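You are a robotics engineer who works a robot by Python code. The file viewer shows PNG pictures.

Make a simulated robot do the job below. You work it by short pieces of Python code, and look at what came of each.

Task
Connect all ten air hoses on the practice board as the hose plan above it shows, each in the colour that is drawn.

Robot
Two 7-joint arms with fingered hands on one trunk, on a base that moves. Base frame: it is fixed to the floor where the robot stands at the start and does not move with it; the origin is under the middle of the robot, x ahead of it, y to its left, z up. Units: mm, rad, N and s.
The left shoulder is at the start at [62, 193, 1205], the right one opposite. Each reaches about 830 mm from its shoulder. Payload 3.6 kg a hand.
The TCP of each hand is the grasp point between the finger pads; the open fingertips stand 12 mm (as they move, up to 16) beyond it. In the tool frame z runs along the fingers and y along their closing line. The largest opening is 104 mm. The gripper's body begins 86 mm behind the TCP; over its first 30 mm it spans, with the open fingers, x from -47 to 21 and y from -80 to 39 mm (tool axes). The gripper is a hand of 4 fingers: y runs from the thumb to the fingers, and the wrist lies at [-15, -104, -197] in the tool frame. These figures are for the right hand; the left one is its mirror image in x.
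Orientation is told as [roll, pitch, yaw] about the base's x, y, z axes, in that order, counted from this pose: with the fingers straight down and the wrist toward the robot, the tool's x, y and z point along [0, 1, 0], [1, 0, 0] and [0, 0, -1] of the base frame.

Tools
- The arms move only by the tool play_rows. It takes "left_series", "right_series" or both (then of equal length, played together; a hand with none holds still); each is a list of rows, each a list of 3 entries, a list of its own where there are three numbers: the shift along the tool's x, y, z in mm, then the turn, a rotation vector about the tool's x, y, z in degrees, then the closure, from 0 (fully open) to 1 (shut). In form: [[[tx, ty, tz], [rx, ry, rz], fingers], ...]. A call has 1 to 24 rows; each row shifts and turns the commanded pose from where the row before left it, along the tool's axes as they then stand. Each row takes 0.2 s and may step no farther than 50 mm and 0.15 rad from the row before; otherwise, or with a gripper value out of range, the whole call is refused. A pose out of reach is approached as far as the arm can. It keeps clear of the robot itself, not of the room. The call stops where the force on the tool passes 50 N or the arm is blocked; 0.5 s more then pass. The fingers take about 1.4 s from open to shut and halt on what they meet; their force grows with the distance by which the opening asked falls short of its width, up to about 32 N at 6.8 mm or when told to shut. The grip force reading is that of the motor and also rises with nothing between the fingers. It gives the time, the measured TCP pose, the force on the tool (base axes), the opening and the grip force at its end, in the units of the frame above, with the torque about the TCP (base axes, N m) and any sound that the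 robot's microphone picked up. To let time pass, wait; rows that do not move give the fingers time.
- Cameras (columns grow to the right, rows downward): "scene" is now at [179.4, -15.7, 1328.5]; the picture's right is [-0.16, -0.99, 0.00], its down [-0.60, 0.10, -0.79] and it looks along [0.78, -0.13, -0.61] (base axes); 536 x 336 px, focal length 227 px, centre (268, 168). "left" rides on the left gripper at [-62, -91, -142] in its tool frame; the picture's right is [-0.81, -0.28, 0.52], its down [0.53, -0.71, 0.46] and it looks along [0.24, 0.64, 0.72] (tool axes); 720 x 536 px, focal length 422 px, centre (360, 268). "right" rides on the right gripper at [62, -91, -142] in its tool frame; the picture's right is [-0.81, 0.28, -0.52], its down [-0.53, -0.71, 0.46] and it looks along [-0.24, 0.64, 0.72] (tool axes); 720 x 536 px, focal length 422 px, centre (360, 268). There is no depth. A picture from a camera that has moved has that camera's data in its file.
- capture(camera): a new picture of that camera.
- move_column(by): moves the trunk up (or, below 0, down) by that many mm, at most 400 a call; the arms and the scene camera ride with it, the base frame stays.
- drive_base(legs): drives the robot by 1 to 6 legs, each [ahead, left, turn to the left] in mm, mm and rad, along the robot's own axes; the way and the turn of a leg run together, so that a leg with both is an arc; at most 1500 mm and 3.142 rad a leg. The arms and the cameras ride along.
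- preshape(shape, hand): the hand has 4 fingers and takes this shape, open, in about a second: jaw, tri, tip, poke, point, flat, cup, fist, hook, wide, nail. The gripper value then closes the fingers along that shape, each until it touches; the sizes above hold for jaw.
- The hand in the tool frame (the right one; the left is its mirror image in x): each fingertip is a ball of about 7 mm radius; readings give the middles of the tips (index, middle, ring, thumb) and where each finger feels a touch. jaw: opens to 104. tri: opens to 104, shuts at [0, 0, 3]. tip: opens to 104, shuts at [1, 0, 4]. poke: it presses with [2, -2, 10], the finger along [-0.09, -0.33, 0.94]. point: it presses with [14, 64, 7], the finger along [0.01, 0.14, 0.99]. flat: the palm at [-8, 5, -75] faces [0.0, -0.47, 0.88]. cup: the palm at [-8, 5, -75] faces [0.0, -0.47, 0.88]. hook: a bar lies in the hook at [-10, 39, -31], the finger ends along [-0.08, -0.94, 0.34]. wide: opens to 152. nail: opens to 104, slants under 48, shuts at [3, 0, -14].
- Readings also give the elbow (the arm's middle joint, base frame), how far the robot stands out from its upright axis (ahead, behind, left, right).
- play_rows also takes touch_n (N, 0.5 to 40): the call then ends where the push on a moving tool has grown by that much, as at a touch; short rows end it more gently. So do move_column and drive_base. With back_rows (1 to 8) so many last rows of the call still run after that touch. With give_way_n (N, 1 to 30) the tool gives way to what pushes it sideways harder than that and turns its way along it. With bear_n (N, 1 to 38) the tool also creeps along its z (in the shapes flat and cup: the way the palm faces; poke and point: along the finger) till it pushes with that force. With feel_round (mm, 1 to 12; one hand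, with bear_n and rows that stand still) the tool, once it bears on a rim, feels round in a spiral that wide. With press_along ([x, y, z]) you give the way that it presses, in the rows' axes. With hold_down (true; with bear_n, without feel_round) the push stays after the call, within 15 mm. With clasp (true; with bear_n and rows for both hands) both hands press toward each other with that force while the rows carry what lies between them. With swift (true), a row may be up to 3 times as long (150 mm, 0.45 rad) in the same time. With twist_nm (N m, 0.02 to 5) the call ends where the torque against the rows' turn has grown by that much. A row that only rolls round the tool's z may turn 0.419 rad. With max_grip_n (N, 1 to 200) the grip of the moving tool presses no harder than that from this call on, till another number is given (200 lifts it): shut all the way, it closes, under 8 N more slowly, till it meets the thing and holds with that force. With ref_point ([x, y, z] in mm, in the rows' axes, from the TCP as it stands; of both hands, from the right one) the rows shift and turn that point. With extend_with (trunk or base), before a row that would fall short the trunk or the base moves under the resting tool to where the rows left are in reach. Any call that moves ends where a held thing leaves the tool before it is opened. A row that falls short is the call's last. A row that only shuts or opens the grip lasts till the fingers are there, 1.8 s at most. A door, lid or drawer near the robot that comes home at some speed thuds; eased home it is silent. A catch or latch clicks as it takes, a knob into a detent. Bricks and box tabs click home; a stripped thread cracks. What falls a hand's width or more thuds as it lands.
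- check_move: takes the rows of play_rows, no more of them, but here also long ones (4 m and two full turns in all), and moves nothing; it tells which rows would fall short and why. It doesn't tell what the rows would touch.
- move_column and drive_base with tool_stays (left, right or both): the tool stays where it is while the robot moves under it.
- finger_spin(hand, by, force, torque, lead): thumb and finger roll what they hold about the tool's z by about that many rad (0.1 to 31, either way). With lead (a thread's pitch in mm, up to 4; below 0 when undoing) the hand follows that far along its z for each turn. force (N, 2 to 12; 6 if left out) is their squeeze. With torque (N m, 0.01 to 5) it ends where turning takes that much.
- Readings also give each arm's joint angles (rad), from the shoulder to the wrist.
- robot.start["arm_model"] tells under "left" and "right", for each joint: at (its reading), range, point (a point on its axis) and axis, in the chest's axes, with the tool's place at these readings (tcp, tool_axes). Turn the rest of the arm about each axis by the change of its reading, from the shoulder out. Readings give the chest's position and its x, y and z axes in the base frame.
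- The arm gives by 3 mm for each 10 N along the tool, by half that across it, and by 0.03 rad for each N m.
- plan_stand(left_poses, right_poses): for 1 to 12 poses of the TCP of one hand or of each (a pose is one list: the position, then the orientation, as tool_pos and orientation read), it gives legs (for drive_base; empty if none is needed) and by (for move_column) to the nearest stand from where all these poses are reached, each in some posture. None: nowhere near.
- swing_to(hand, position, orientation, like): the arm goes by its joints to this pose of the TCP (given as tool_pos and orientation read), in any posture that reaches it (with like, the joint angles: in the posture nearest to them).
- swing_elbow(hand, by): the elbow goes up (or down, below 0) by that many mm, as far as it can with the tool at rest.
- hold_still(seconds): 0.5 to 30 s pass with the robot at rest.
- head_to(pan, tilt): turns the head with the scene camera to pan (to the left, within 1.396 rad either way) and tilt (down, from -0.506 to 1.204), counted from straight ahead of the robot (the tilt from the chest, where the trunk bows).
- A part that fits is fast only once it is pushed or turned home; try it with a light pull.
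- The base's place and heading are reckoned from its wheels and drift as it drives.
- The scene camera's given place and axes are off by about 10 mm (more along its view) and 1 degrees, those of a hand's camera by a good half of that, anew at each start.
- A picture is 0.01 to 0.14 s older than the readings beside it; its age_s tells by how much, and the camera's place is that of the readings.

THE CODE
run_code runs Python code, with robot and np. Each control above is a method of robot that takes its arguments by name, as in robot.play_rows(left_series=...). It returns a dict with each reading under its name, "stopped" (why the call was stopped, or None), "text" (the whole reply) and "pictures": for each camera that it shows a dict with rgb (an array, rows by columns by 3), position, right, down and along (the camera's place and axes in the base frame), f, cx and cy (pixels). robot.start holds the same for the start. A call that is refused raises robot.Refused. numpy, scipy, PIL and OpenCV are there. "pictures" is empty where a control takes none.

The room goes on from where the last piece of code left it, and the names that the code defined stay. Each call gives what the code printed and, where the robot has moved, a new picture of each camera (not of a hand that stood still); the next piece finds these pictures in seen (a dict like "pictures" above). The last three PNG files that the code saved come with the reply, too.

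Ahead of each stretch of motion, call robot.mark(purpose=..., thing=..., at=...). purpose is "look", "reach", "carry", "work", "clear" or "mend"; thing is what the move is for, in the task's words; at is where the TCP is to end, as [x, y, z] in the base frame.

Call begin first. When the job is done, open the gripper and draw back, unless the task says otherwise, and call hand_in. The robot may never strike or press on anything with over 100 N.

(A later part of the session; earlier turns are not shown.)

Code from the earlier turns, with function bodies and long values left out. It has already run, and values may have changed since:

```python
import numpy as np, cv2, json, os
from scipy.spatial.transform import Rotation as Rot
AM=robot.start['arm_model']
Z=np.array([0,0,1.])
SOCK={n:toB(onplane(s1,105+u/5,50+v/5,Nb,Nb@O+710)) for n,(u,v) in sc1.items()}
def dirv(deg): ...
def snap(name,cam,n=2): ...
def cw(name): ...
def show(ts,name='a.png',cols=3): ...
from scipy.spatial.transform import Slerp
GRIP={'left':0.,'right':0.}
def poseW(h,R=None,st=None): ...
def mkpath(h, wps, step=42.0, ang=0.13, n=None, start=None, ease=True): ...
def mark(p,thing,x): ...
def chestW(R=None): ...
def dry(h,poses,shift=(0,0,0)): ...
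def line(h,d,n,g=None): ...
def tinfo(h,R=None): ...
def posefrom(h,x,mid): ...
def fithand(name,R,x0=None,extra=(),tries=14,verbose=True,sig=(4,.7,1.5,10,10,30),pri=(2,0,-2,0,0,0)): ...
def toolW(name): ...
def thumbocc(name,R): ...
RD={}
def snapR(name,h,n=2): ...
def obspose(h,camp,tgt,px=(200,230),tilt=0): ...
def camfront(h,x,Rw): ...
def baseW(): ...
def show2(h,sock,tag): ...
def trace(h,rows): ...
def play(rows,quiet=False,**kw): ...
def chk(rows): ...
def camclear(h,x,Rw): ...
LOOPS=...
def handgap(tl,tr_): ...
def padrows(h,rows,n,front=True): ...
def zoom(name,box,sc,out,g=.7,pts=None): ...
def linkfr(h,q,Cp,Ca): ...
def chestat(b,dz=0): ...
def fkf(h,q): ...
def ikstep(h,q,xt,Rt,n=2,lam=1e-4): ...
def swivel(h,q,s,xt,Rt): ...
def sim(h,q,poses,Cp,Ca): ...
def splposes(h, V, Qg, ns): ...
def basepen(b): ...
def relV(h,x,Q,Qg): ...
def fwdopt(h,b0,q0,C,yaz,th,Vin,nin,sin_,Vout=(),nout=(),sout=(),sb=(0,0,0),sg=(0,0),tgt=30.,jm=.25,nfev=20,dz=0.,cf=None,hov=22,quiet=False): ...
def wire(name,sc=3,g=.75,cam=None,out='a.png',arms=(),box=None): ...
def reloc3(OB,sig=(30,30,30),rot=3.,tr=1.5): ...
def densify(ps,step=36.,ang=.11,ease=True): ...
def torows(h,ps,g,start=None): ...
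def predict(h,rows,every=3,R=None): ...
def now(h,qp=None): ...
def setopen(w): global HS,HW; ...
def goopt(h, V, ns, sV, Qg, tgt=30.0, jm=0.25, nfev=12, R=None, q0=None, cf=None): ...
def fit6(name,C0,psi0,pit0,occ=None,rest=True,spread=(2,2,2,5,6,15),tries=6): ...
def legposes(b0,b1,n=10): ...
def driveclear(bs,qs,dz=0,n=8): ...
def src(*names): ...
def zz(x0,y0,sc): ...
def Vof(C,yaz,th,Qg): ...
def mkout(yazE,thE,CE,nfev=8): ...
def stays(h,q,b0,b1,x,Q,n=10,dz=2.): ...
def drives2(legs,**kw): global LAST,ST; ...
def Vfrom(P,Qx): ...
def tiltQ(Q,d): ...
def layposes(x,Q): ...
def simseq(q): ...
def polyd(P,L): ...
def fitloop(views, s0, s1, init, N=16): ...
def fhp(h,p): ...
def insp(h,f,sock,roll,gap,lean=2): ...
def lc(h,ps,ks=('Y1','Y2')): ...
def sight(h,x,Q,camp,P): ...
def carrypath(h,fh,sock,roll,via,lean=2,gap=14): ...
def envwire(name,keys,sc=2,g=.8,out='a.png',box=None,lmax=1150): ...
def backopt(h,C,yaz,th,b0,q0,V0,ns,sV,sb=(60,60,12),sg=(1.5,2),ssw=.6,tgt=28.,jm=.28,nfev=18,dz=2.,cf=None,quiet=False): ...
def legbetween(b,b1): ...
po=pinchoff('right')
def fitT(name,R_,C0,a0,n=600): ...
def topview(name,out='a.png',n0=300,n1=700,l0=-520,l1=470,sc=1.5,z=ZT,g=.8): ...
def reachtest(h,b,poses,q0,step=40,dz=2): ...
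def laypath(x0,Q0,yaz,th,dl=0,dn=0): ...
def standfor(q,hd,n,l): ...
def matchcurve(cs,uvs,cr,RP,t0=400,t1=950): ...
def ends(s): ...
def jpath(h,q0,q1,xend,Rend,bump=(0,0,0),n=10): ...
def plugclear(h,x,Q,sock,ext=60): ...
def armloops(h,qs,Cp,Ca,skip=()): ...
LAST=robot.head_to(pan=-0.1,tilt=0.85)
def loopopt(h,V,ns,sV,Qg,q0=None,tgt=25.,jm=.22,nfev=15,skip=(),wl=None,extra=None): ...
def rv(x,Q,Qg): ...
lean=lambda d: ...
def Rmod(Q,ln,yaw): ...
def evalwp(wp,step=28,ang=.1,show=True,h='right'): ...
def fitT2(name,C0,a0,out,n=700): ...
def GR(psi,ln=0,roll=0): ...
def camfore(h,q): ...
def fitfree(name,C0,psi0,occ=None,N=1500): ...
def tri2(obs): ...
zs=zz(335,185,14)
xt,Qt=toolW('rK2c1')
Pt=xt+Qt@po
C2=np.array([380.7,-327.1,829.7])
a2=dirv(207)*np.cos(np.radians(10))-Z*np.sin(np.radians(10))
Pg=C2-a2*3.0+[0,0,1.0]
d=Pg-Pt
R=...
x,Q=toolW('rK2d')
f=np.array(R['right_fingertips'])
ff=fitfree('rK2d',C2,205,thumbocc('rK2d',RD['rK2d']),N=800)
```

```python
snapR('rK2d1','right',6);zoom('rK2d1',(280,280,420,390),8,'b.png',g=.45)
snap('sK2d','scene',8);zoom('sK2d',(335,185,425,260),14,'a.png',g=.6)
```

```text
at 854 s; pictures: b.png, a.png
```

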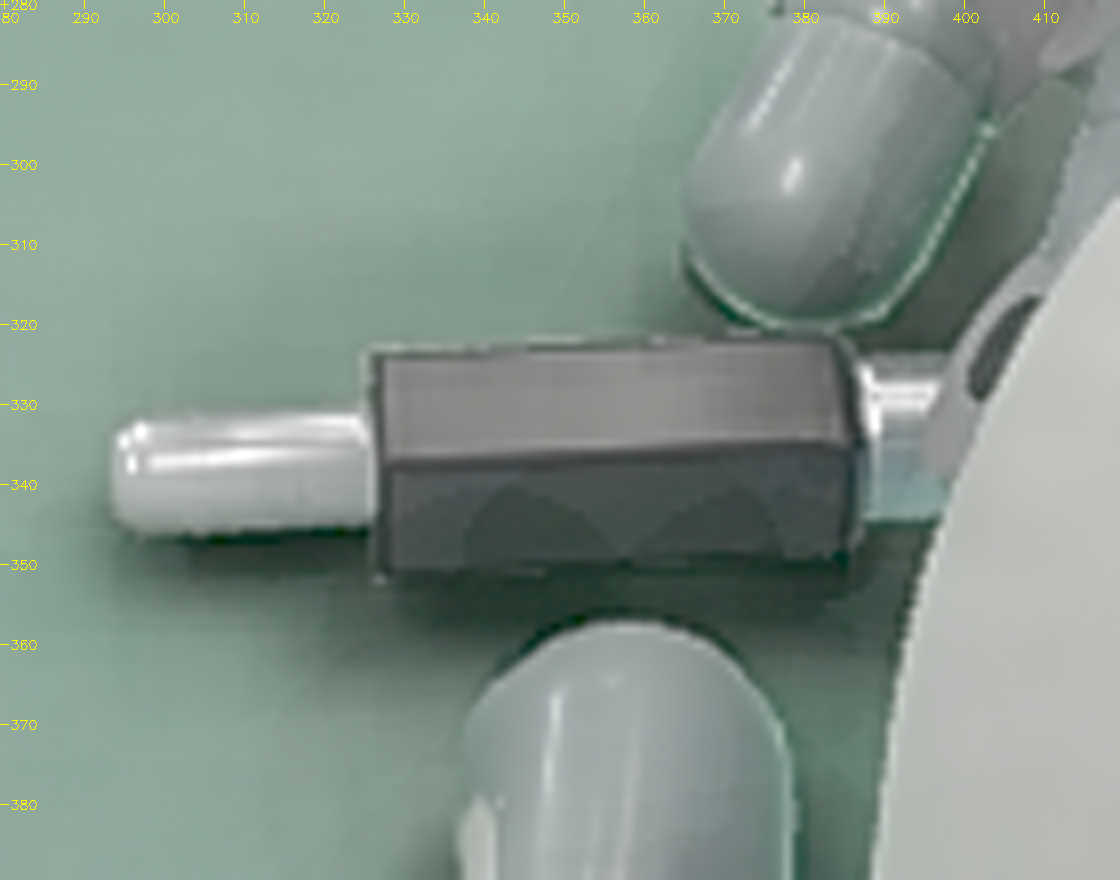

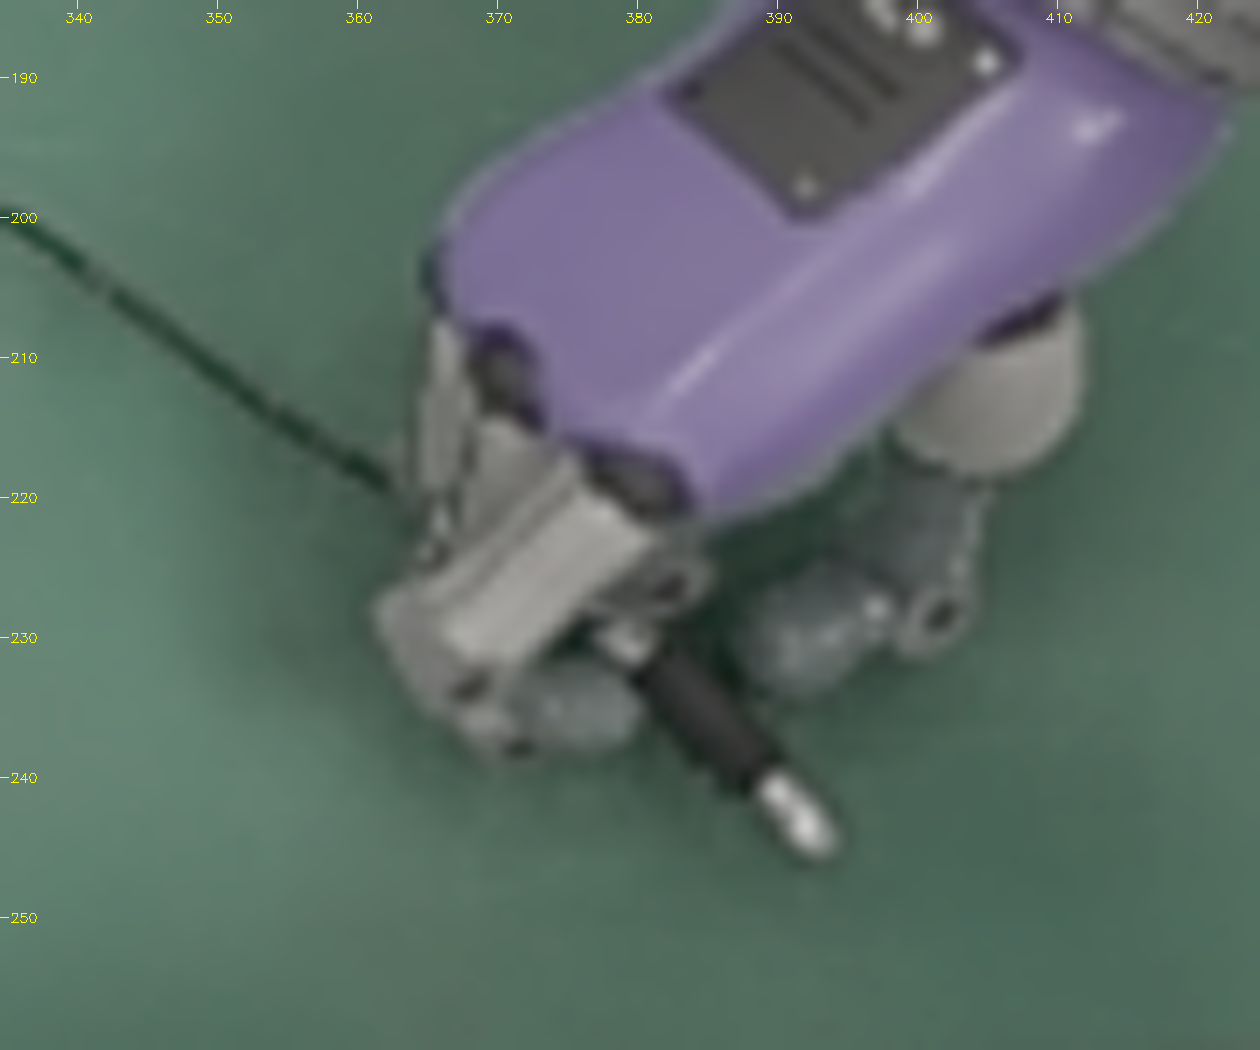

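```python
n_=tri2([('sK2d',zs(826,846)),('rK2d1',(294,339))]);sf=tri2([('sK2d',zs(765,779)),('rK2d1',(327,337.3))]);sr=tri2([('sK2d',zs(648,660)),('rK2d1',(387,335))]);print(n_,sf,sr)
ax=n_[0]-sr[0];print(np.linalg.norm(ax),np.degrees(np.arctan2(ax[1],ax[0]))%360,np.degrees(np.arcsin(ax[2]/np.linalg.norm(ax))));ax/=np.linalg.norm(ax)
Cc=(sf[0]+sr[0])/2
x,Q=toolW('rK2d1');f=np.array(LAST['right_fingertips'])
for k in(0,3):
    t=x+Q@f[k]-Cc;print(t.round(1),'along',round(t@ax,1),'side',round(t@np.cross(Z,ax),1))
o=fithand('rK2d1',RD['rK2d1'],pri=(5,0,-1,15,0,0),sig=(4,2,1.5,8,10,30),tries=10);show([o['img']])
```

```text
(array([ 355.3, -338. ,  823.5]), [1.1, 1.1]) (array([ 366.3, -331.4,  826.5]), [0.6, 0.6]) (array([ 386.7, -318.7,  831. ]), [0.2, 0.2])
37.6124979228979 211.57694993159419 -11.501980442204449
[ 2.  18.8  2.1] along -11.7 side -14.6
[  8.6 -18.4   3. ] along 1.6 side 19.8
   rK2d1 -742.1 along,left,up,yaw,pitch,spin [ 6.2  0.  -0.5 22.7 -0.5 -3.4]
   rK2d1 -737.7 along,left,up,yaw,pitch,spin [ 5.7  0.4  0.4 19.8 -5.5 -3.5]
   rK2d1 -732.6 along,left,up,yaw,pitch,spin [ 5.8  0.1 -0.3 19.  -6.2 -3.6]
at 854 s; pictures: a.png
```

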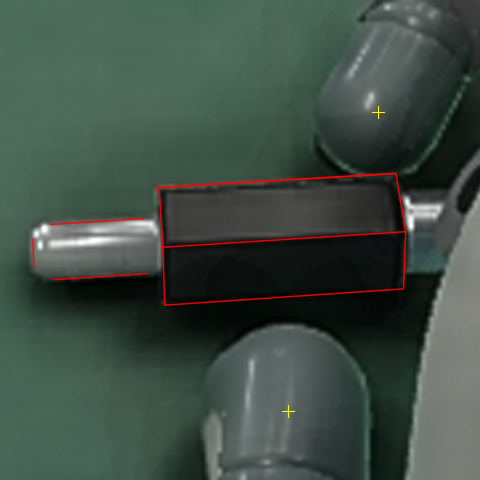

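```python
R=play({'right':[[[0,0,0],[0,0,0],1.0]]*2},max_grip_n=5);tinfo('right');snapR('rK2e','right')
o=fithand('rK2e',RD['rK2e'],pri=(6,0,-1,5,0,0),sig=(4,.7,1.5,8,10,30),tries=10);show([o['img']])
```

```text
right t 855.4 tcp [ 380.9 -324.3  814.6] yaw/pitch [-170.4  -11.7] F [-0.1 -0.9  0.1] w 7.3 gf 5.3 stop None
    right_touch: [[3.5, 4.5, -14.6], -, -, [3.9, -7.9, -13.9]]
    right joints allow a turn about the tool's z of: [3.84, -1.92]
    stops so far: 1, the hardest at 57 N
  tips W [ 380.2 -314.3  829.9] [ 384.  -336.3  829.9] tool [3.3, 9.9, -15.0] [3.3, -12.4, -15.0] M [ 0.04 -0.   -0.02]
   rK2e -600.2 along,left,up,yaw,pitch,spin [  5.9   1.5  -1.   11.7   4.2 -18. ]
   rK2e -543.4 along,left,up,yaw,pitch,spin [ 5.9  0.8 -0.5 12.7  0.9 -7.1]
   rK2e -543.2 along,left,up,yaw,pitch,spin [ 5.9  0.9 -0.4 13.4  1.9 -7.7]
at 855 s; pictures: scene, right, a.png
```

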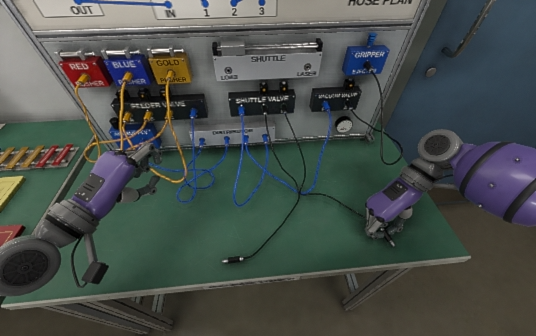

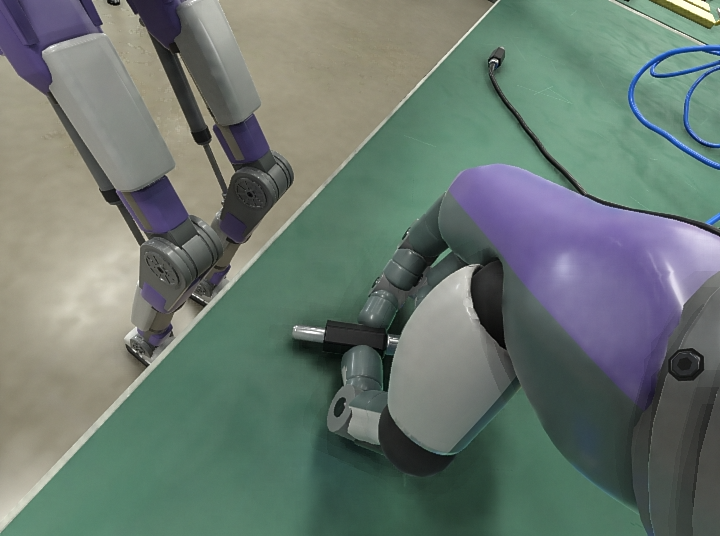

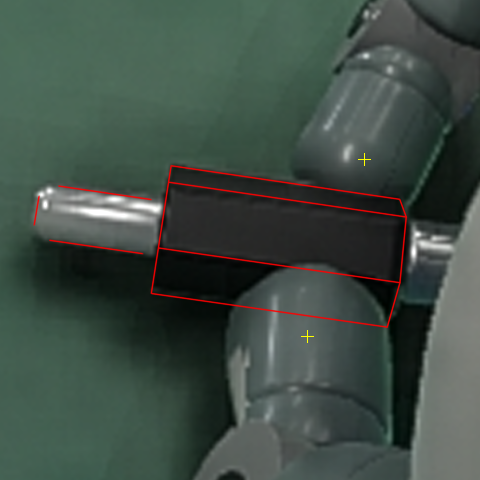

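```python
x,Q=poseW('right');P=x+Q@po;Qn=GR(176,-8);xn=P+[3,0,26]-Qn@po
rows={'right':mkpath('right',[(x+[0,0,9],Q,1.),(xn,Qn,1.)],step=9,ang=.07)}
if 'every row' in chk(rows):
    mark('carry','plug of the black hose to LOAD',SOCK['LOAD']-[30,0,0])
    R=play(rows,max_grip_n=7);tinfo('right');snapR('rK2f','right');print(camfore('right',R['right_joint angles']))
    o=fithand('rK2f',RD['rK2f'],pri=(6,0,-1,5,0,0),sig=(4,.7,1.5,8,10,30),tries=10);show([o['img']])
```

```text
check: every row is in reach
right fingertips at the last pose, as now bent (base frame): [[485.0, -184.0, 857.0], [498.0, -209.0, 890.0], [511.0, -222.0, 892.0], [473.0, -202.0, 857.0]]
  right ends at [ 383. -324.  841.] max n tcp 383 cam 395 min z 819
right t 857.0 tcp [ 383.5 -324.   842.8] yaw/pitch [175.8  -8.1] F [-0.1 -0.6 -0.8] w 6.3 gf 7.2 stop None
    right_touch: [[2.1, 4.0, -14.7], -, -, [3.6, -9.2, -12.5]]
    right joints allow a turn about the tool's z of: [3.665, -2.094]
    stops so far: 1, the hardest at 57 N
  tips W [ 386.3 -314.3  858. ] [ 384.6 -336.5  858.1] tool [3.3, 9.9, -15.0] [3.3, -12.4, -15.0] M [-0.05 -0.02  0.  ]
[76, 59, 83, 39]
   rK2f -599.2 along,left,up,yaw,pitch,spin [ 5.8  2.   0.2 14.5  2.2 -5.2]
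   rK2f -597.8 along,left,up,yaw,pitch,spin [ 5.9  1.9  0.1 14.4  2.2 -6. ]
   rK2f -587.0 along,left,up,yaw,pitch,spin [ 5.9  1.4 -0.7 13.3  0.1 -6.8]
at 857 s; pictures: scene, right, a.png
```

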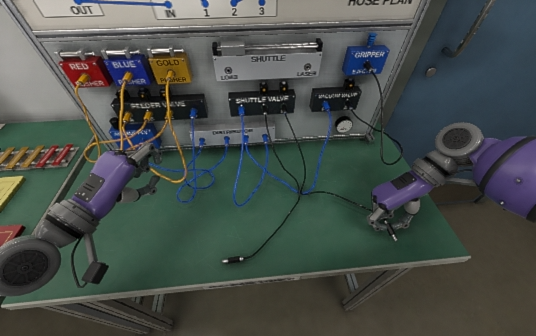

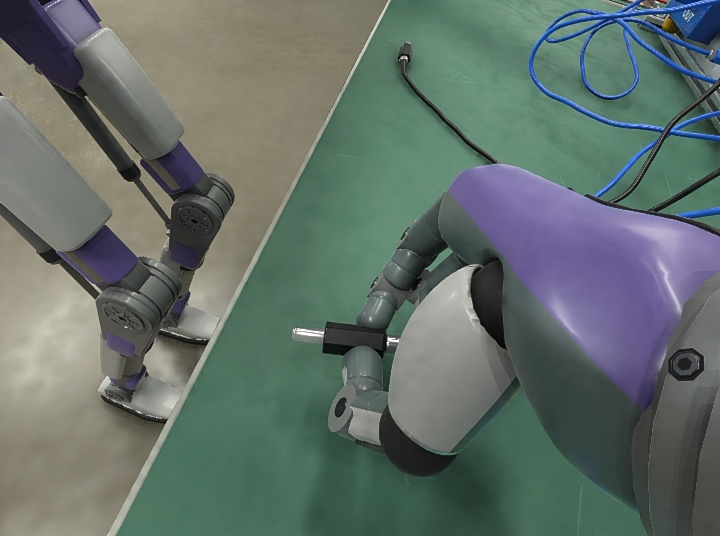

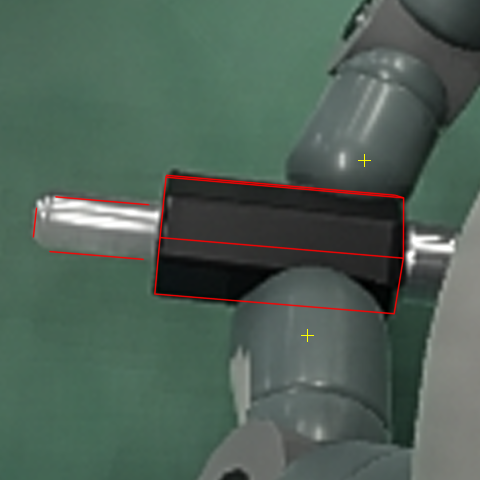

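```python
fK2=o
def fhy(fh,yaw,pitch):
    x_=fh['x'].copy();x_[3]=yaw;x_[4]=pitch;ps=posefrom('right',x_,fh['mid']);return dict(fh,x=x_,a=ps[1],tip=ps[0]+ps[1]*25.25)
q0=np.array(LAST['right_joint angles']);print(baseW())
for yaw in (0,7,14):
  for roll in (20,33):
    f_=fhy(fK2,yaw,8);xh,Qh=insp('right',f_,'LOAD',roll,-13,5)
    print('yaw',yaw,'roll',roll,'cam',camclear('right',xh,Qh),camfront('right',xh,Qh))
    for b in ((15,-28,0),(15,20,0),(15,70,0),(15,20,10)):
        ps=[(np.array([383,-270,868.]),GR(120)),(np.array([418,-198,918.]),GR(82,4)),(np.array([480,-130,1030.]),GR(48,6,10)),(xh,Qh)]
        qs,mg,j,er=reachtest('right',b,ps,q0);print('    ',b,mg,j,er,qs[-1].round(2))
```

```text
[ 15.1 -27.8   0.1]
yaw 0 roll 20 cam 36.9 (np.float64(681.1), array([  42., 1260.]))
     (15, -28, 0) -0.14 6 12.4 [ 1.8  -0.16 -0.87  0.92  0.4  -1.95  2.44]
     (15, 20, 0) -0.1 6 15.1 [ 1.77 -0.   -0.9   1.09  0.47 -1.99  2.44]
     (15, 70, 0) -1.38 2 26.2 [-0.58  3.91 -0.73  1.22  3.89 -0.93  1.69]
     (15, 20, 10) -1.21 5 6.9 [ 1.9   0.37 -1.21  1.33  4.03  1.95 -0.43]
yaw 0 roll 33 cam 36.9 (np.float64(681.1), array([   0., 1265.]))
     (15, -28, 0) -0.08 6 13.2 [ 1.73 -0.08 -0.76  1.07  0.49 -1.91  2.5 ]
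     (15, 20, 0) -0.03 6 18.5 [ 1.71  0.07 -0.79  1.2   0.59 -1.92  2.5 ]
     (15, 70, 0) -1.22 5 27.6 [-0.48  3.77 -0.54  1.29  3.97 -0.86  1.59]
     (15, 20, 10) -1.29 5 6.7 [ 1.85  0.47 -1.13  1.42  4.15  1.82 -0.37]
yaw 7 roll 20 cam 25.9 (np.float64(692.1), array([  42., 1260.]))
     (15, -28, 0) -0.18 6 12.6 [ 1.86 -0.23 -0.85  0.74  0.39 -1.95  2.5 ]
     (15, 20, 0) -0.15 6 16.3 [ 1.81 -0.07 -0.89  0.95  0.47 -2.02  2.5 ]
     (15, 70, 0) -1.4 2 27.1 [-0.63  3.88 -0.78  1.1   3.83 -1.07  1.85]
     (15, 20, 10) -1.23 5 7.0 [ 1.92  0.31 -1.21  1.23  4.05  2.   -0.37]
yaw 7 roll 33 cam 25.9 (np.float64(692.1), array([   0., 1265.]))
     (15, -28, 0) -0.12 6 13.2 [ 1.78 -0.14 -0.74  0.93  0.49 -1.93  2.56]
     (15, 20, 0) -0.08 6 18.5 [ 1.75  0.02 -0.78  1.08  0.59 -1.97  2.56]
     (15, 70, 0) -1.24 2 27.5 [-0.53  3.77 -0.6   1.19  3.92 -0.99  1.75]
     (15, 20, 10) -1.32 5 6.8 [ 1.88  0.42 -1.13  1.32  4.18  1.88 -0.31]
yaw 14 roll 20 cam 13.3 (np.float64(704.7), array([  40., 1259.]))
     (15, -28, 0) -0.22 6 12.8 [ 1.95 -0.34 -0.82  0.45  0.4  -1.9   2.53]
     (15, 20, 0) -0.19 6 17.4 [ 1.86 -0.14 -0.88  0.78  0.47 -2.02  2.55]
     (15, 70, 0) -1.42 2 27.7 [-0.69  3.84 -0.81  0.96  3.78 -1.21  2.01]
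     (15, 20, 10) -1.25 5 7.1 [ 1.94  0.25 -1.21  1.1   4.07  2.04 -0.32]
yaw 14 roll 33 cam 13.3 (np.float64(704.7), array([  -1., 1264.]))
     (15, -28, 0) -0.16 6 13.3 [ 1.84 -0.2  -0.71  0.75  0.49 -1.94  2.6 ]
     (15, 20, 0) -0.13 6 18.4 [ 1.8  -0.04 -0.77  0.94  0.59 -1.99  2.61]
     (15, 70, 0) -1.26 2 27.2 [-0.59  3.75 -0.65  1.06  3.88 -1.14  1.9 ]
     (15, 20, 10) -1.35 5 7.0 [ 1.9   0.36 -1.13  1.21  4.21  1.93 -0.26]
at 857 s; pictures: none, as the robot has not moved
```

```python
def scan(h,b,x,Q,qg,ss=np.arange(-1.0,1.01,.2),dz=2,pr=True):
    Cb,Ab=chestat(b,dz);xt,Rt=Ab.T@(x-Cb),Ab.T@Q;q=np.array(qg,float)
    x0,Q0,_,_=fkf(h,q)
    for p,Qp in densify([(x0,Q0),(xt,Rt)],step=20): q,e=ikstep(h,q,p,Qp,2)
    q,e=ikstep(h,q,xt,Rt,6);r=np.array(AM[h]['range']);out=[]
    for s in ss:
        q1,e=swivel(h,q,s,xt,Rt);m=np.minimum(q1-r[:,0],r[:,1]-q1);out.append((round(float(m.min()),2),int(m.argmin()+1),round(s,1),q1.round(2),linkfr(h,q1,Cb,Ab)[2][3].round(0),round(e,1)))
    return out
qg=[1.7,0.07,-.79,1.2,.59,-1.9,2.5]
for yaw in (0,14):
    f_=fhy(fK2,yaw,8);xh,Qh=insp('right',f_,'LOAD',33,-13,5);xs,Qs=insp('right',f_,'LOAD',33,14,2)
    for b in ((15,-28,0),(15,30,0),(15,80,0),(50,80,0),(15,130,0)):
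        o_=scan('right',b,xs,Qs,qg);best=max(o_,key=lambda t:t[0]);print(yaw,b,'best',best,' s0',o_[5][:2])
print(np.array(chestW()[0]).round(0),chestat((15,-28,0),2)[0].round(0))
```

```text
0 (15, -28, 0) best (0.23, 7, np.float64(-0.8), array([ 1.96,  0.12, -1.27,  1.2 ,  1.1 , -1.76,  2.77]), array([ 391., -232., 1202.]), np.float64(0.0))  s0 (0.02, 6)
0 (15, 30, 0) best (0.24, 7, np.float64(-1.0), array([ 2.01,  0.3 , -1.36,  1.33,  1.21, -1.7 ,  2.76]), array([ 384., -230., 1213.]), np.float64(0.0))  s0 (-0.02, 6)
0 (15, 80, 0) best (0.29, 7, np.float64(-1.0), array([ 1.99,  0.44, -1.33,  1.41,  1.21, -1.7 ,  2.71]), array([ 373., -220., 1208.]), np.float64(0.0))  s0 (-0.03, 6)
0 (50, 80, 0) best (0.19, 7, np.float64(-1.0), array([ 1.95,  0.5 , -1.28,  1.6 ,  1.2 , -1.77,  2.81]), array([ 401., -238., 1198.]), np.float64(0.0))  s0 (-0.12, 6)
0 (15, 130, 0) best (0.32, 6, np.float64(-1.0), array([ 1.97,  0.56, -1.31,  1.46,  1.21, -1.69,  2.63]), array([ 358., -205., 1205.]), np.float64(0.0))  s0 (-0.02, 6)
14 (15, -28, 0) best (0.15, 6, np.float64(-0.8), array([ 1.99, -0.  , -1.24,  0.94,  1.15, -1.85,  2.84]), array([ 390., -193., 1213.]), np.float64(0.0))  s0 (-0.04, 6)
14 (15, 30, 0) best (0.15, 7, np.float64(-1.0), array([ 2.02,  0.19, -1.33,  1.12,  1.27, -1.82,  2.85]), array([ 390., -195., 1219.]), np.float64(0.0))  s0 (-0.1, 6)
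14 (15, 80, 0) best (0.17, 6, np.float64(-1.0), array([ 2.  ,  0.32, -1.31,  1.22,  1.27, -1.83,  2.81]), array([ 383., -186., 1214.]), np.float64(0.0))  s0 (-0.13, 6)
14 (50, 80, 0) best (0.07, 7, np.float64(-1.0), array([ 1.95,  0.39, -1.25,  1.43,  1.26, -1.91,  2.93]), array([ 412., -208., 1201.]), np.float64(0.0))  s0 (-0.24, 6)
14 (15, 130, 0) best (0.18, 6, np.float64(-1.0), array([ 1.99,  0.45, -1.29,  1.28,  1.27, -1.83,  2.75]), array([ 372., -173., 1211.]), np.float64(0.0))  s0 (-0.14, 6)
[  58.  -24. 1216.] [  60.  -29. 1215.]
at 857 s; pictures: none, as the robot has not moved
```

```python
f_=fhy(fK2,9,7);x1,R1=insp('right',f_,'LOAD',33,16,2)
sl=Slerp([0,1],Rot.from_matrix([GR(48,6,10),R1]))
wp=[(np.array([376,-285,866.]),GR(130,-3),1.),(np.array([405,-208,915.]),GR(86,4),1.),(np.array([468,-130,1015.]),GR(50,6,10),1.),(np.array([570,-45,1066.]),sl(.75).as_matrix(),1.),(x1+[-28,0,-2],R1,1.),(x1,R1,1.)]
LK2=LOOPS.pop('K2')
rr=evalwp(wp,step=30,ang=.115);print(len(rr));print(x1)
```

```text
0 [ 382. -323.  844.] [ 1.02  1.15 -0.86  1.54  1.96 -1.41 -1.17] low 29 {'K1': (28, 0, 'palm')}
1 [ 380. -319.  846.] [ 0.98  1.2  -0.84  1.59  1.99 -1.32 -1.09] low 31 {'K1': (30, 0, 'palm')}
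2 [ 378. -314.  848.] [ 0.93  1.24 -0.83  1.64  2.03 -1.22 -1.01] low 34 {'K1': (31, 0, 'palm')}
3 [ 377. -309.  851.] [ 0.89  1.29 -0.83  1.7   2.05 -1.12 -0.93] low 37 {'K1': (32, 0, 'palm')}
4 [ 376. -303.  855.] [ 0.85  1.34 -0.82  1.76  2.07 -1.01 -0.84] low 40 {'K1': (32, 0, 'palm')}
5 [ 376. -296.  859.] [ 0.82  1.38 -0.83  1.82  2.08 -0.89 -0.74] low 44 {'K1': (32, 0, 'palm')}
6 [ 376. -289.  863.] [ 0.79  1.43 -0.83  1.89  2.08 -0.77 -0.63] low 49 {'K1': (32, 0, 'palm')}
7 [ 376. -282.  868.] [ 0.77  1.48 -0.85  1.96  2.06 -0.65 -0.51] low 53 {'K1': (32, 0, 'palm')}
8 [ 378. -273.  873.] [ 0.76  1.51 -0.87  2.03  2.   -0.53 -0.36] low 58 {'K1': (33, 0, 'back2')}
9 [ 381. -262.  879.] [ 0.76  1.54 -0.88  2.09  1.87 -0.42 -0.13] low 64 {'K1': (29, 0, 'back2')}
10 [ 385. -251.  885.] [ 0.76  1.55 -0.9   2.16  1.59 -0.35  0.23] low 71 {'K1': (26, 0, 'back2')}
11 [ 390. -239.  893.] [ 0.76  1.55 -0.9   2.24  1.2  -0.34  0.72] low 78 {'K1': (22, 0, 'back2')}
12 [ 396. -226.  901.] [ 0.76  1.53 -0.89  2.3   0.85 -0.4   1.15] low 86 {'K1': (21, 0, 'back2')}
13 [ 402. -214.  910.] [ 0.75  1.5  -0.86  2.37  0.62 -0.51  1.46] low 95 {'K1': (23, 0, 'back2')}
14 [ 409. -201.  922.] [ 0.77  1.44 -0.83  2.43  0.54 -0.68  1.63] low 106 {'K1': (27, 0, 'back2')}
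15 [ 417. -188.  938.] [ 0.82  1.36 -0.79  2.48  0.55 -0.88  1.73] low 122 {'K1': (35, 0, 'back2')}
16 [ 428. -174.  958.] [ 0.89  1.24 -0.76  2.51  0.58 -1.12  1.8 ] low 141 {}
17 [ 440. -160.  978.] [ 0.99  1.1  -0.75  2.52  0.61 -1.36  1.88] low 161 {}
18 [ 452. -146.  997.] [ 1.1   0.95 -0.76  2.51  0.62 -1.58  1.96] low 178 {}
19 [ 465. -133. 1012.] [ 1.19  0.82 -0.78  2.47  0.62 -1.76  2.05] low 168 {}
20 [ 478. -121. 1023.] [ 1.26  0.7  -0.79  2.4   0.63 -1.9   2.13] low 165 {}
21 [ 491. -110. 1033.] [ 1.32  0.6  -0.79  2.32  0.64 -2.    2.21] low 166 {}
22 [ 504.  -99. 1043.] [ 1.37  0.51 -0.79  2.23  0.65 -2.09  2.29] low 170 {}
23 [ 518.  -88. 1051.] [ 1.42  0.42 -0.78  2.13  0.65 -2.15  2.36] low 176 {}
24 [ 533.  -77. 1059.] [ 1.46  0.34 -0.78  2.02  0.64 -2.2   2.42] low 182 {}
25 [ 549.  -64. 1063.] [ 1.5   0.26 -0.77  1.89  0.63 -2.22  2.49] low 190 {}
26 [ 565.  -50. 1066.] [ 1.54  0.18 -0.76  1.75  0.61 -2.23  2.55] low 199 {}
27 [ 582.  -28. 1066.] [ 1.58  0.09 -0.76  1.59  0.59 -2.22  2.61] low 210 {}
28 [ 601.   -1. 1064.] [ 1.63 -0.02 -0.75  1.38  0.56 -2.18  2.67] low 226 {}
29 [ 625.    5. 1065.] [ 1.69 -0.07 -0.74  1.19  0.55 -2.11  2.66] low 235 {}
30 [ 641.    5. 1066.] [ 1.73 -0.09 -0.74  1.08  0.55 -2.05  2.63] low 236 {}
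31
[ 641.1     5.17 1065.92]
at 857 s; pictures: none, as the robot has not moved
```

```python
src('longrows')
def mkwp(l1=14,l2=18):
    Qm=Rmod(sl(.7).as_matrix(),l2,0)
    return [(np.array([376,-285,866.]),GR(130,-3),1.),(np.array([408,-212,915.]),GR(86,4),1.),(np.array([480,-140,1010.]),GR(50,l1,10),1.),(np.array([565,-55,1062.]),Qm,1.),(x1+[-25,0,-1],Rmod(R1,4,0),1.),(x1,R1,1.)]
wp=mkwp();rr=evalwp(wp,step=32,ang=.125);print(len(rr))
print(dry('right',[(w[0],w[1]) for w in wp]))
```

```text
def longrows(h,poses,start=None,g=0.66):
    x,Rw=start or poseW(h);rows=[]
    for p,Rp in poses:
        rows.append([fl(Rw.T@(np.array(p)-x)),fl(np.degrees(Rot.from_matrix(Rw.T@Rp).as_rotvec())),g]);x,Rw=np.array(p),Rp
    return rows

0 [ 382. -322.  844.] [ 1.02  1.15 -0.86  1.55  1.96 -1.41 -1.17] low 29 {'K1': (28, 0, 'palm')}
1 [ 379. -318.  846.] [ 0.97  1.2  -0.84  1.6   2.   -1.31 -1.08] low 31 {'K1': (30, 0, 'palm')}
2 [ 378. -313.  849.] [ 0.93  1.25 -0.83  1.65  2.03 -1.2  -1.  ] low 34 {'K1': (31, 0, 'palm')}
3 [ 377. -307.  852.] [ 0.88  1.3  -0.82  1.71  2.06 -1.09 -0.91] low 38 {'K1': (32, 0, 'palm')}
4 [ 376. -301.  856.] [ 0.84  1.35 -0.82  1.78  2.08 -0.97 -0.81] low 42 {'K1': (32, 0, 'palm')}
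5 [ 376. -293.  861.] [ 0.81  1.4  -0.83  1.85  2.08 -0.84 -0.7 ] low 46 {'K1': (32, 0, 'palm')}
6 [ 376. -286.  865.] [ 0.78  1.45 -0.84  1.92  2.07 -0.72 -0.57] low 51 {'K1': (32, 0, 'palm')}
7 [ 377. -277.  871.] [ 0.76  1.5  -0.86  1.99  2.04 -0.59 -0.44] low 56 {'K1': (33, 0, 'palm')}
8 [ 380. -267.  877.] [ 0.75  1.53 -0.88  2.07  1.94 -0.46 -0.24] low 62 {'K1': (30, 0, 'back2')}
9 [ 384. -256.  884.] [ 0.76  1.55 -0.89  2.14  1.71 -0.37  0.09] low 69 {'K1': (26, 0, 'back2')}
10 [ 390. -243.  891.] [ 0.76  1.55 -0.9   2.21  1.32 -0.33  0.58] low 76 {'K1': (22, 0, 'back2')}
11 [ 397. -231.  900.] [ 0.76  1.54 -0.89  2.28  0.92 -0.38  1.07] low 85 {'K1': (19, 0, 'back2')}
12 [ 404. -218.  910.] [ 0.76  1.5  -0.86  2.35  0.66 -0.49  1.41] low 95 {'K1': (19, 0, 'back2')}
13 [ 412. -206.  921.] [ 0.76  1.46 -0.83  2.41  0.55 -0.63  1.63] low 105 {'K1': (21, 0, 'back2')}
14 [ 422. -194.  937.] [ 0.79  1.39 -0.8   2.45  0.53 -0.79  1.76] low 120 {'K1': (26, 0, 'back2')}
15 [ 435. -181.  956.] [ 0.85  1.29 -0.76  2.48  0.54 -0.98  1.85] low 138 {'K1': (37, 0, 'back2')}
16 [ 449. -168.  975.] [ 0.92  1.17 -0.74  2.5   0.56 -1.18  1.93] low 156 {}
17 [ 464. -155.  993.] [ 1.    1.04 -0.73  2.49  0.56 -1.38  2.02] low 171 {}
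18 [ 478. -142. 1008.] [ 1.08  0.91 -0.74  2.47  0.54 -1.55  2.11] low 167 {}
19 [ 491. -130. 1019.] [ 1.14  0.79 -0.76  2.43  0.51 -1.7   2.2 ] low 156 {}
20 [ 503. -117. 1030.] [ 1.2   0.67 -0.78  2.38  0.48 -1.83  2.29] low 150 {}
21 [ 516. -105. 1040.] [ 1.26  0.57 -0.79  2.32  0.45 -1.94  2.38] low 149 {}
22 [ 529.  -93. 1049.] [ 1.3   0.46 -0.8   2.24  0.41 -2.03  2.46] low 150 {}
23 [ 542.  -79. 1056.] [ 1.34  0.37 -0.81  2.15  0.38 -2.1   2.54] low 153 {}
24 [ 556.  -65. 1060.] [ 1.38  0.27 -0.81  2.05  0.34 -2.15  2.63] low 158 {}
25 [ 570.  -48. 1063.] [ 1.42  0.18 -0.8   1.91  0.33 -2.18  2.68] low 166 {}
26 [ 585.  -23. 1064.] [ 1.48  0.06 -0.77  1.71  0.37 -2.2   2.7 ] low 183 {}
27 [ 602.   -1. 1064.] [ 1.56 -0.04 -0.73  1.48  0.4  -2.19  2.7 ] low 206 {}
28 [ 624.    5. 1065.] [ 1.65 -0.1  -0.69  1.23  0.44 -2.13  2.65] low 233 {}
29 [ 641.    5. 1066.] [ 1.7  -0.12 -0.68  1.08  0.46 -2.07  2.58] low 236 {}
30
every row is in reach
at 857 s; pictures: scene
```

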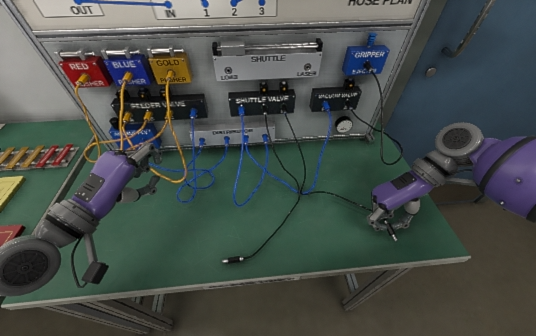

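```python
Cp,Ca=chestW();ql=np.array(LAST['left_joint angles'])
qs,er=sim('right',q0,trace('right',rr),Cp,Ca);print([camfore('right',q)[:2] for q in qs[::3]])
for cam in ((330,190,1060),(335,215,1070),(345,230,1075)):
    xo,Ro=obspose('left',np.array(cam,float),[686,-70,1080]);rl=mkpath('left',[(xo,Ro,GRIP['left'])],step=22,ang=.07)
    ql_,er=sim('left',ql,trace('left',rl),Cp,Ca);print(cam,xo.round(0),len(rl),ql_[-1].round(2),armloops('left',ql_,Cp,Ca))
    print('  gap',handgap([(xo,Ro)]*len(rr),trace('right',rr)))
    for s_ in('LOAD','LASER'):
        v=SOCK[s_]-cam;print('  ',s_,'az',round(np.degrees(np.arctan2(v[1],v[0]))),'d',round(np.linalg.norm(v)))
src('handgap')
```

```text
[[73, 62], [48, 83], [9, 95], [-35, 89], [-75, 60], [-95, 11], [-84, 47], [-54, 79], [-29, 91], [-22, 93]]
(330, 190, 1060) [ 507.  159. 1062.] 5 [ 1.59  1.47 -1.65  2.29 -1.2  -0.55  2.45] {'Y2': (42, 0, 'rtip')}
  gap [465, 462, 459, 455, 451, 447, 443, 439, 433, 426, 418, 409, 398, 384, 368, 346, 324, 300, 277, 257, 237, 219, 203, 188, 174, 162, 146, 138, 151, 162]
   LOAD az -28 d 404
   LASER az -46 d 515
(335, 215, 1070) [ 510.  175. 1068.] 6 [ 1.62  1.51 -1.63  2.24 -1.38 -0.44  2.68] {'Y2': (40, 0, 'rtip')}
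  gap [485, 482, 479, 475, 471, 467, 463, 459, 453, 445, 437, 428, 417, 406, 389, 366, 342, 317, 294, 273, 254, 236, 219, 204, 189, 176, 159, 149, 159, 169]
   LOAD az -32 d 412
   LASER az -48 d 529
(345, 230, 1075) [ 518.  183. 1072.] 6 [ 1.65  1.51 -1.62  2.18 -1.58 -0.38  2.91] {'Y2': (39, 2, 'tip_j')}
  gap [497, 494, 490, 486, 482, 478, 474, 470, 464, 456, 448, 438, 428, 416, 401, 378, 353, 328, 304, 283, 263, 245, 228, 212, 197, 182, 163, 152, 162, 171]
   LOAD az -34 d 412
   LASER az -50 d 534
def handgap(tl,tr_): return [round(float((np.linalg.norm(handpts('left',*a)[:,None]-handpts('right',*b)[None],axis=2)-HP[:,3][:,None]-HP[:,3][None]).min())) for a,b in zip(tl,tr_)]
at 857 s; pictures: none, as the robot has not moved
```

```python
xo,Ro=obspose('left',np.array([335,215,1070.]),[686,-70,1080]);rl=mkpath('left',[(xo,Ro,GRIP['left'])],n=9)
A_=rr[:19];rows={'right':A_,'left':padrows('left',rl,len(A_))}
if 'every row' in chk(rows):
    mark('carry','plug of the black hose to LOAD',x1+[28,0,0])
    R=play(rows,max_grip_n=7);tinfo('right');snapR('rK2g','right');print(R['right_joint angles'],R['left_joint angles'])
    o=fithand('rK2g',RD['rK2g'],pri=(6,0,-1,5,5,0),sig=(4,.7,1.5,8,10,30),tries=10);show([o['img']])
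```

```text
check: every row is in reach
left fingertips at the last pose, as now bent (base frame): [[849.0, 164.0, 1092.0], [843.0, 205.0, 1091.0], [855.0, 220.0, 1093.0], [842.0, 184.0, 1061.0]]
right fingertips at the last pose, as now bent (base frame): [[653.0, -99.0, 1019.0], [615.0, -105.0, 1045.0], [597.0, -107.0, 1040.0], [645.0, -79.0, 1022.0]]
  right ends at [ 478. -142. 1008.] max n tcp 478 cam 403 min z 844
  left ends at [ 510.  175. 1068.] max n tcp 510 cam 331 min z 976
right t 861.4 tcp [ 477.9 -143.6 1007.4] yaw/pitch [48.6 13.7] F [ 0.4 -0.  -0.3] w 6.3 gf 6.5 stop None
    right_touch: [[3.6, 4.2, -14.1], -, -, [4.0, -8.0, -14.6]]
    left joints allow a turn about the tool's z of: [0.175, -1.047]
    right joints allow a turn about the tool's z of: [1.047, -6.283]
    stops so far: 1, the hardest at 57 N
left t 861.4 tcp [ 510.   174.4 1069.5] yaw/pitch [-99.4 -15. ] F [-0.3 -1.  -0.7] w 22.7 gf 0.0 stop None
    left joints allow a turn about the tool's z of: [0.175, -1.047]
    right joints allow a turn about the tool's z of: [1.047, -6.283]
    stops so far: 1, the hardest at 57 N
  tips W [ 482.5 -157.1 1018.9] [ 465.4 -143.2 1022.7] tool [3.3, 9.9, -15.0] [3.3, -12.4, -15.0] M [ 0.02 -0.03 -0.01]
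[1.061, 0.901, -0.73, 2.47, 0.527, -1.559, 2.101] [1.588, 1.513, -1.59, 2.238, -1.388, -0.426, 2.69]
   rK2g -685.0 along,left,up,yaw,pitch,spin [ 6.   2.1 -0.2 14.   5.5 -4.6]
   rK2g -664.3 along,left,up,yaw,pitch,spin [ 6.1  1.3 -1.5 12.8  3.8 -4.8]
   rK2g -652.2 along,left,up,yaw,pitch,spin [ 6.3  1.  -2.  12.9  3.7 -5.5]
at 861 s; pictures: scene, right, left, a.png
```

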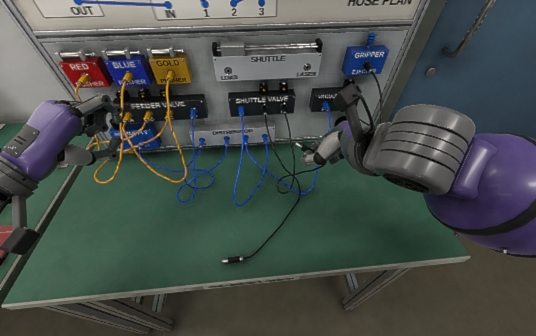

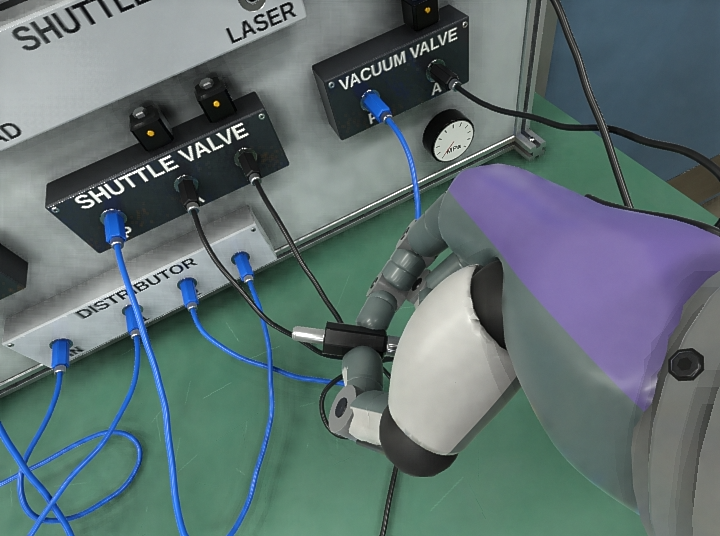

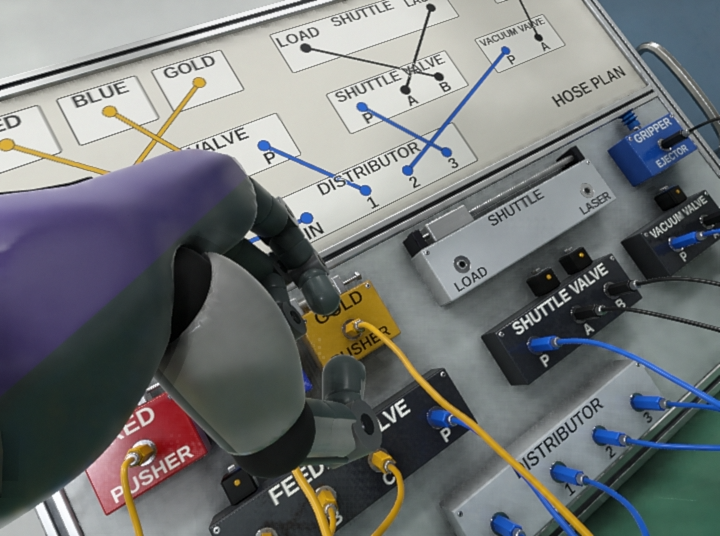

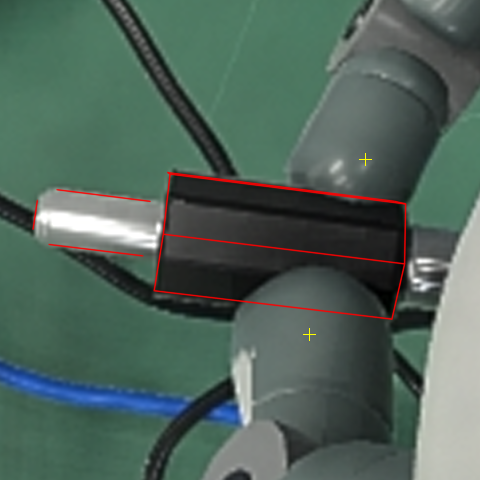

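```python
snap('sK2g','scene',8);zoom('sK2g',(215,90,365,270),7,'a.png',g=.6)
zoom('rK2g',(150,140,450,536),3,'b.png',g=.6)
```

```text
at 861 s; pictures: a.png, b.png
```

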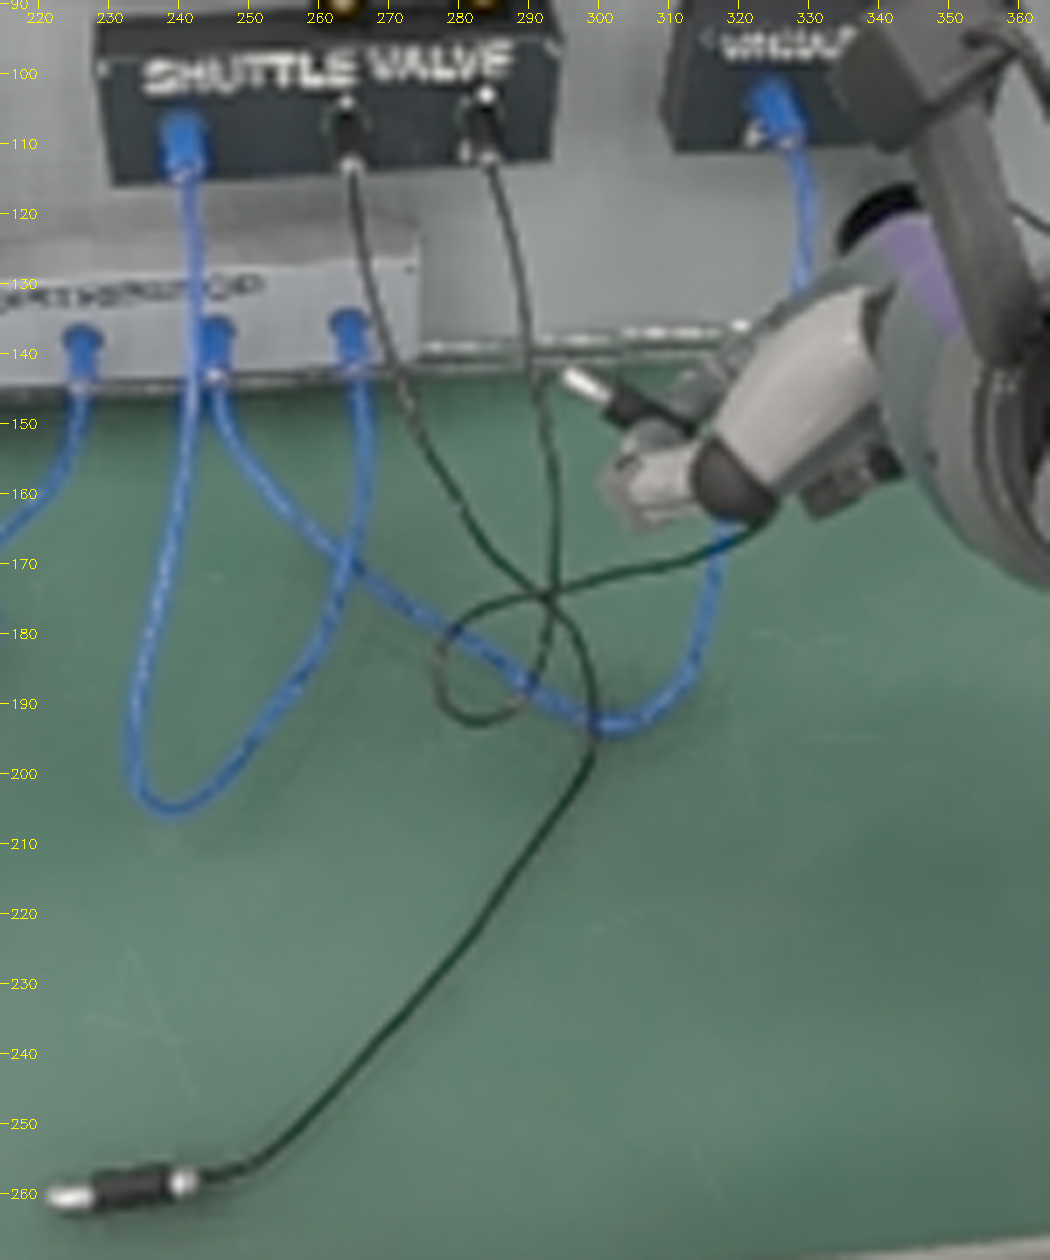

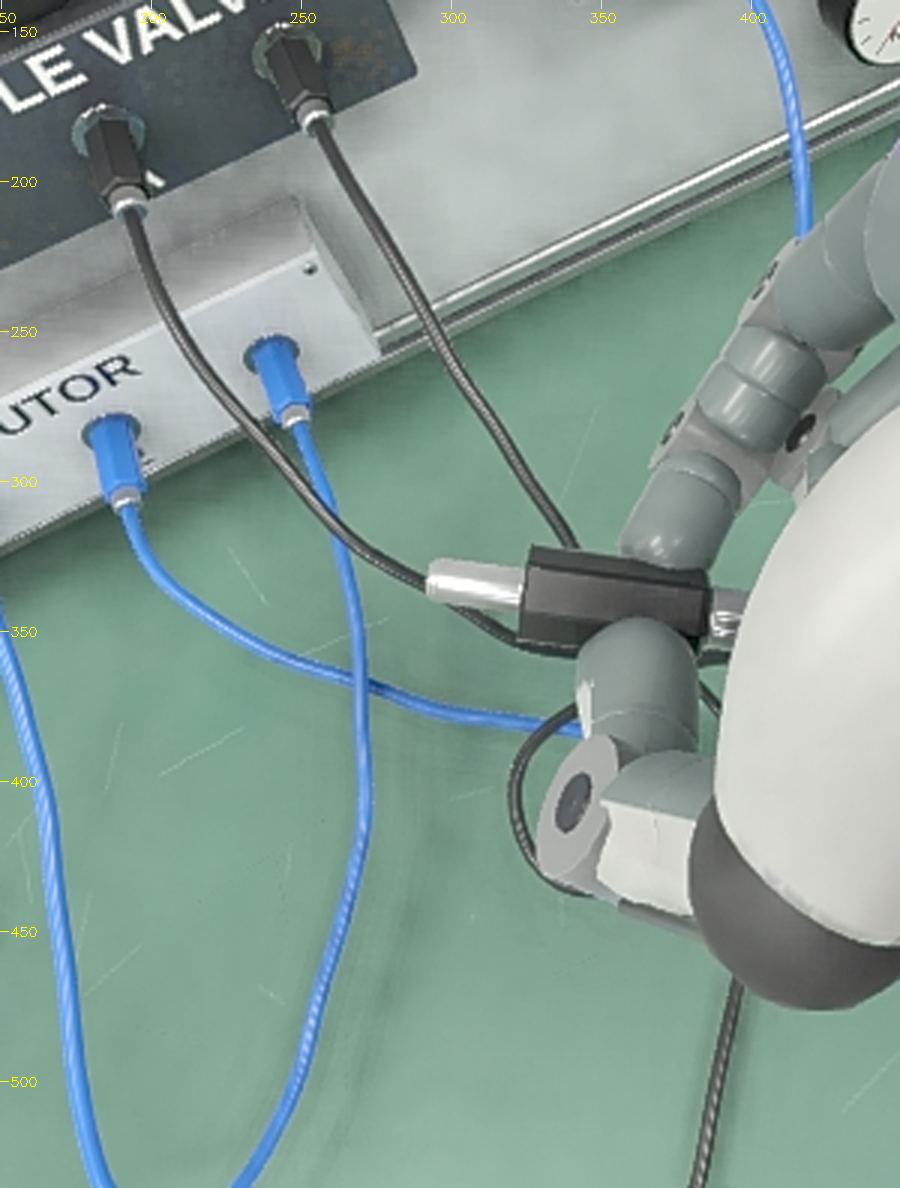

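```python
fK2=o;f_=fhy(fK2,12,6);x1,R1=insp('right',f_,'LOAD',33,15,2)
sl=Slerp([0,1],Rot.from_matrix([poseW('right')[1],R1]))
wp=[(np.array([562,-55,1058.]),Rmod(sl(.66).as_matrix(),9,0),1.),(x1+[-25,0,-1],Rmod(R1,3,2),1.),(x1,R1,1.)]
rr=evalwp(wp,step=28,ang=.11)
if 'every row' in chk({'right':rr}):
    mark('carry','plug of the black hose to LOAD',x1+[28,0,0])
    R=play({'right':rr},max_grip_n=7);tinfo('right');print(R['right_joint angles'],R['right_elbow']);show2('right','LOAD','m5p')
```

```text
0 [ 482. -139. 1012.] [ 1.09  0.86 -0.73  2.45  0.53 -1.62  2.13] low 160 {}
1 [ 492. -129. 1022.] [ 1.15  0.75 -0.75  2.42  0.53 -1.75  2.21] low 154 {}
2 [ 503. -118. 1030.] [ 1.21  0.66 -0.76  2.36  0.52 -1.87  2.28] low 151 {}
3 [ 514. -107. 1038.] [ 1.26  0.56 -0.77  2.3   0.5  -1.96  2.35] low 151 {}
4 [ 525.  -94. 1045.] [ 1.31  0.47 -0.78  2.22  0.48 -2.04  2.42] low 153 {}
5 [ 538.  -81. 1050.] [ 1.35  0.38 -0.79  2.14  0.46 -2.1   2.49] low 157 {}
6 [ 550.  -68. 1055.] [ 1.39  0.3  -0.79  2.04  0.44 -2.14  2.56] low 162 {}
7 [ 563.  -54. 1058.] [ 1.42  0.22 -0.79  1.92  0.42 -2.17  2.62] low 169 {}
8 [ 576.  -34. 1061.] [ 1.48  0.12 -0.77  1.76  0.43 -2.2   2.65] low 182 {}
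9 [ 591.  -13. 1063.] [ 1.54  0.02 -0.76  1.58  0.44 -2.2   2.68] low 200 {}
10 [ 607.    3. 1065.] [ 1.6  -0.06 -0.73  1.37  0.45 -2.18  2.7 ] low 221 {}
11 [ 628.    5. 1066.] [ 1.68 -0.11 -0.7   1.16  0.47 -2.12  2.67] low 236 {}
12 [ 642.    5. 1066.] [ 1.73 -0.13 -0.69  1.03  0.47 -2.07  2.63] low 237 {}
check: every row is in reach
right fingertips at the last pose, as now bent (base frame): [[863.0, -58.0, 1073.0], [838.0, -49.0, 1112.0], [827.0, -34.0, 1115.0], [875.0, -45.0, 1085.0]]
  right ends at [ 642.    5. 1066.] max n tcp 642 cam 676 min z 1012
right t 864.5 tcp [ 640.9    7.3 1065.4] yaw/pitch [ -7.6 -10.1] F [-0.1 -0.2  0. ] w 6.3 gf 7.1 stop None
    right_touch: [[2.7, 3.8, -15.0], -, -, [2.8, -7.8, -14.1]]
    right joints allow a turn about the tool's z of: [0.524, -6.283]
    stops so far: 1, the hardest at 57 N
  tips W [ 636.    -8.5 1073.2] [ 640.6    9.9 1085. ] tool [3.3, 9.9, -15.0] [3.3, -12.4, -15.0] M [-0.01  0.    0.01]
[1.934, 0.017, -1.168, 1.026, 1.037, -1.885, 2.85] [553.4, -87.4, 1198.6]
at 864 s; pictures: scene, right, c.png
```

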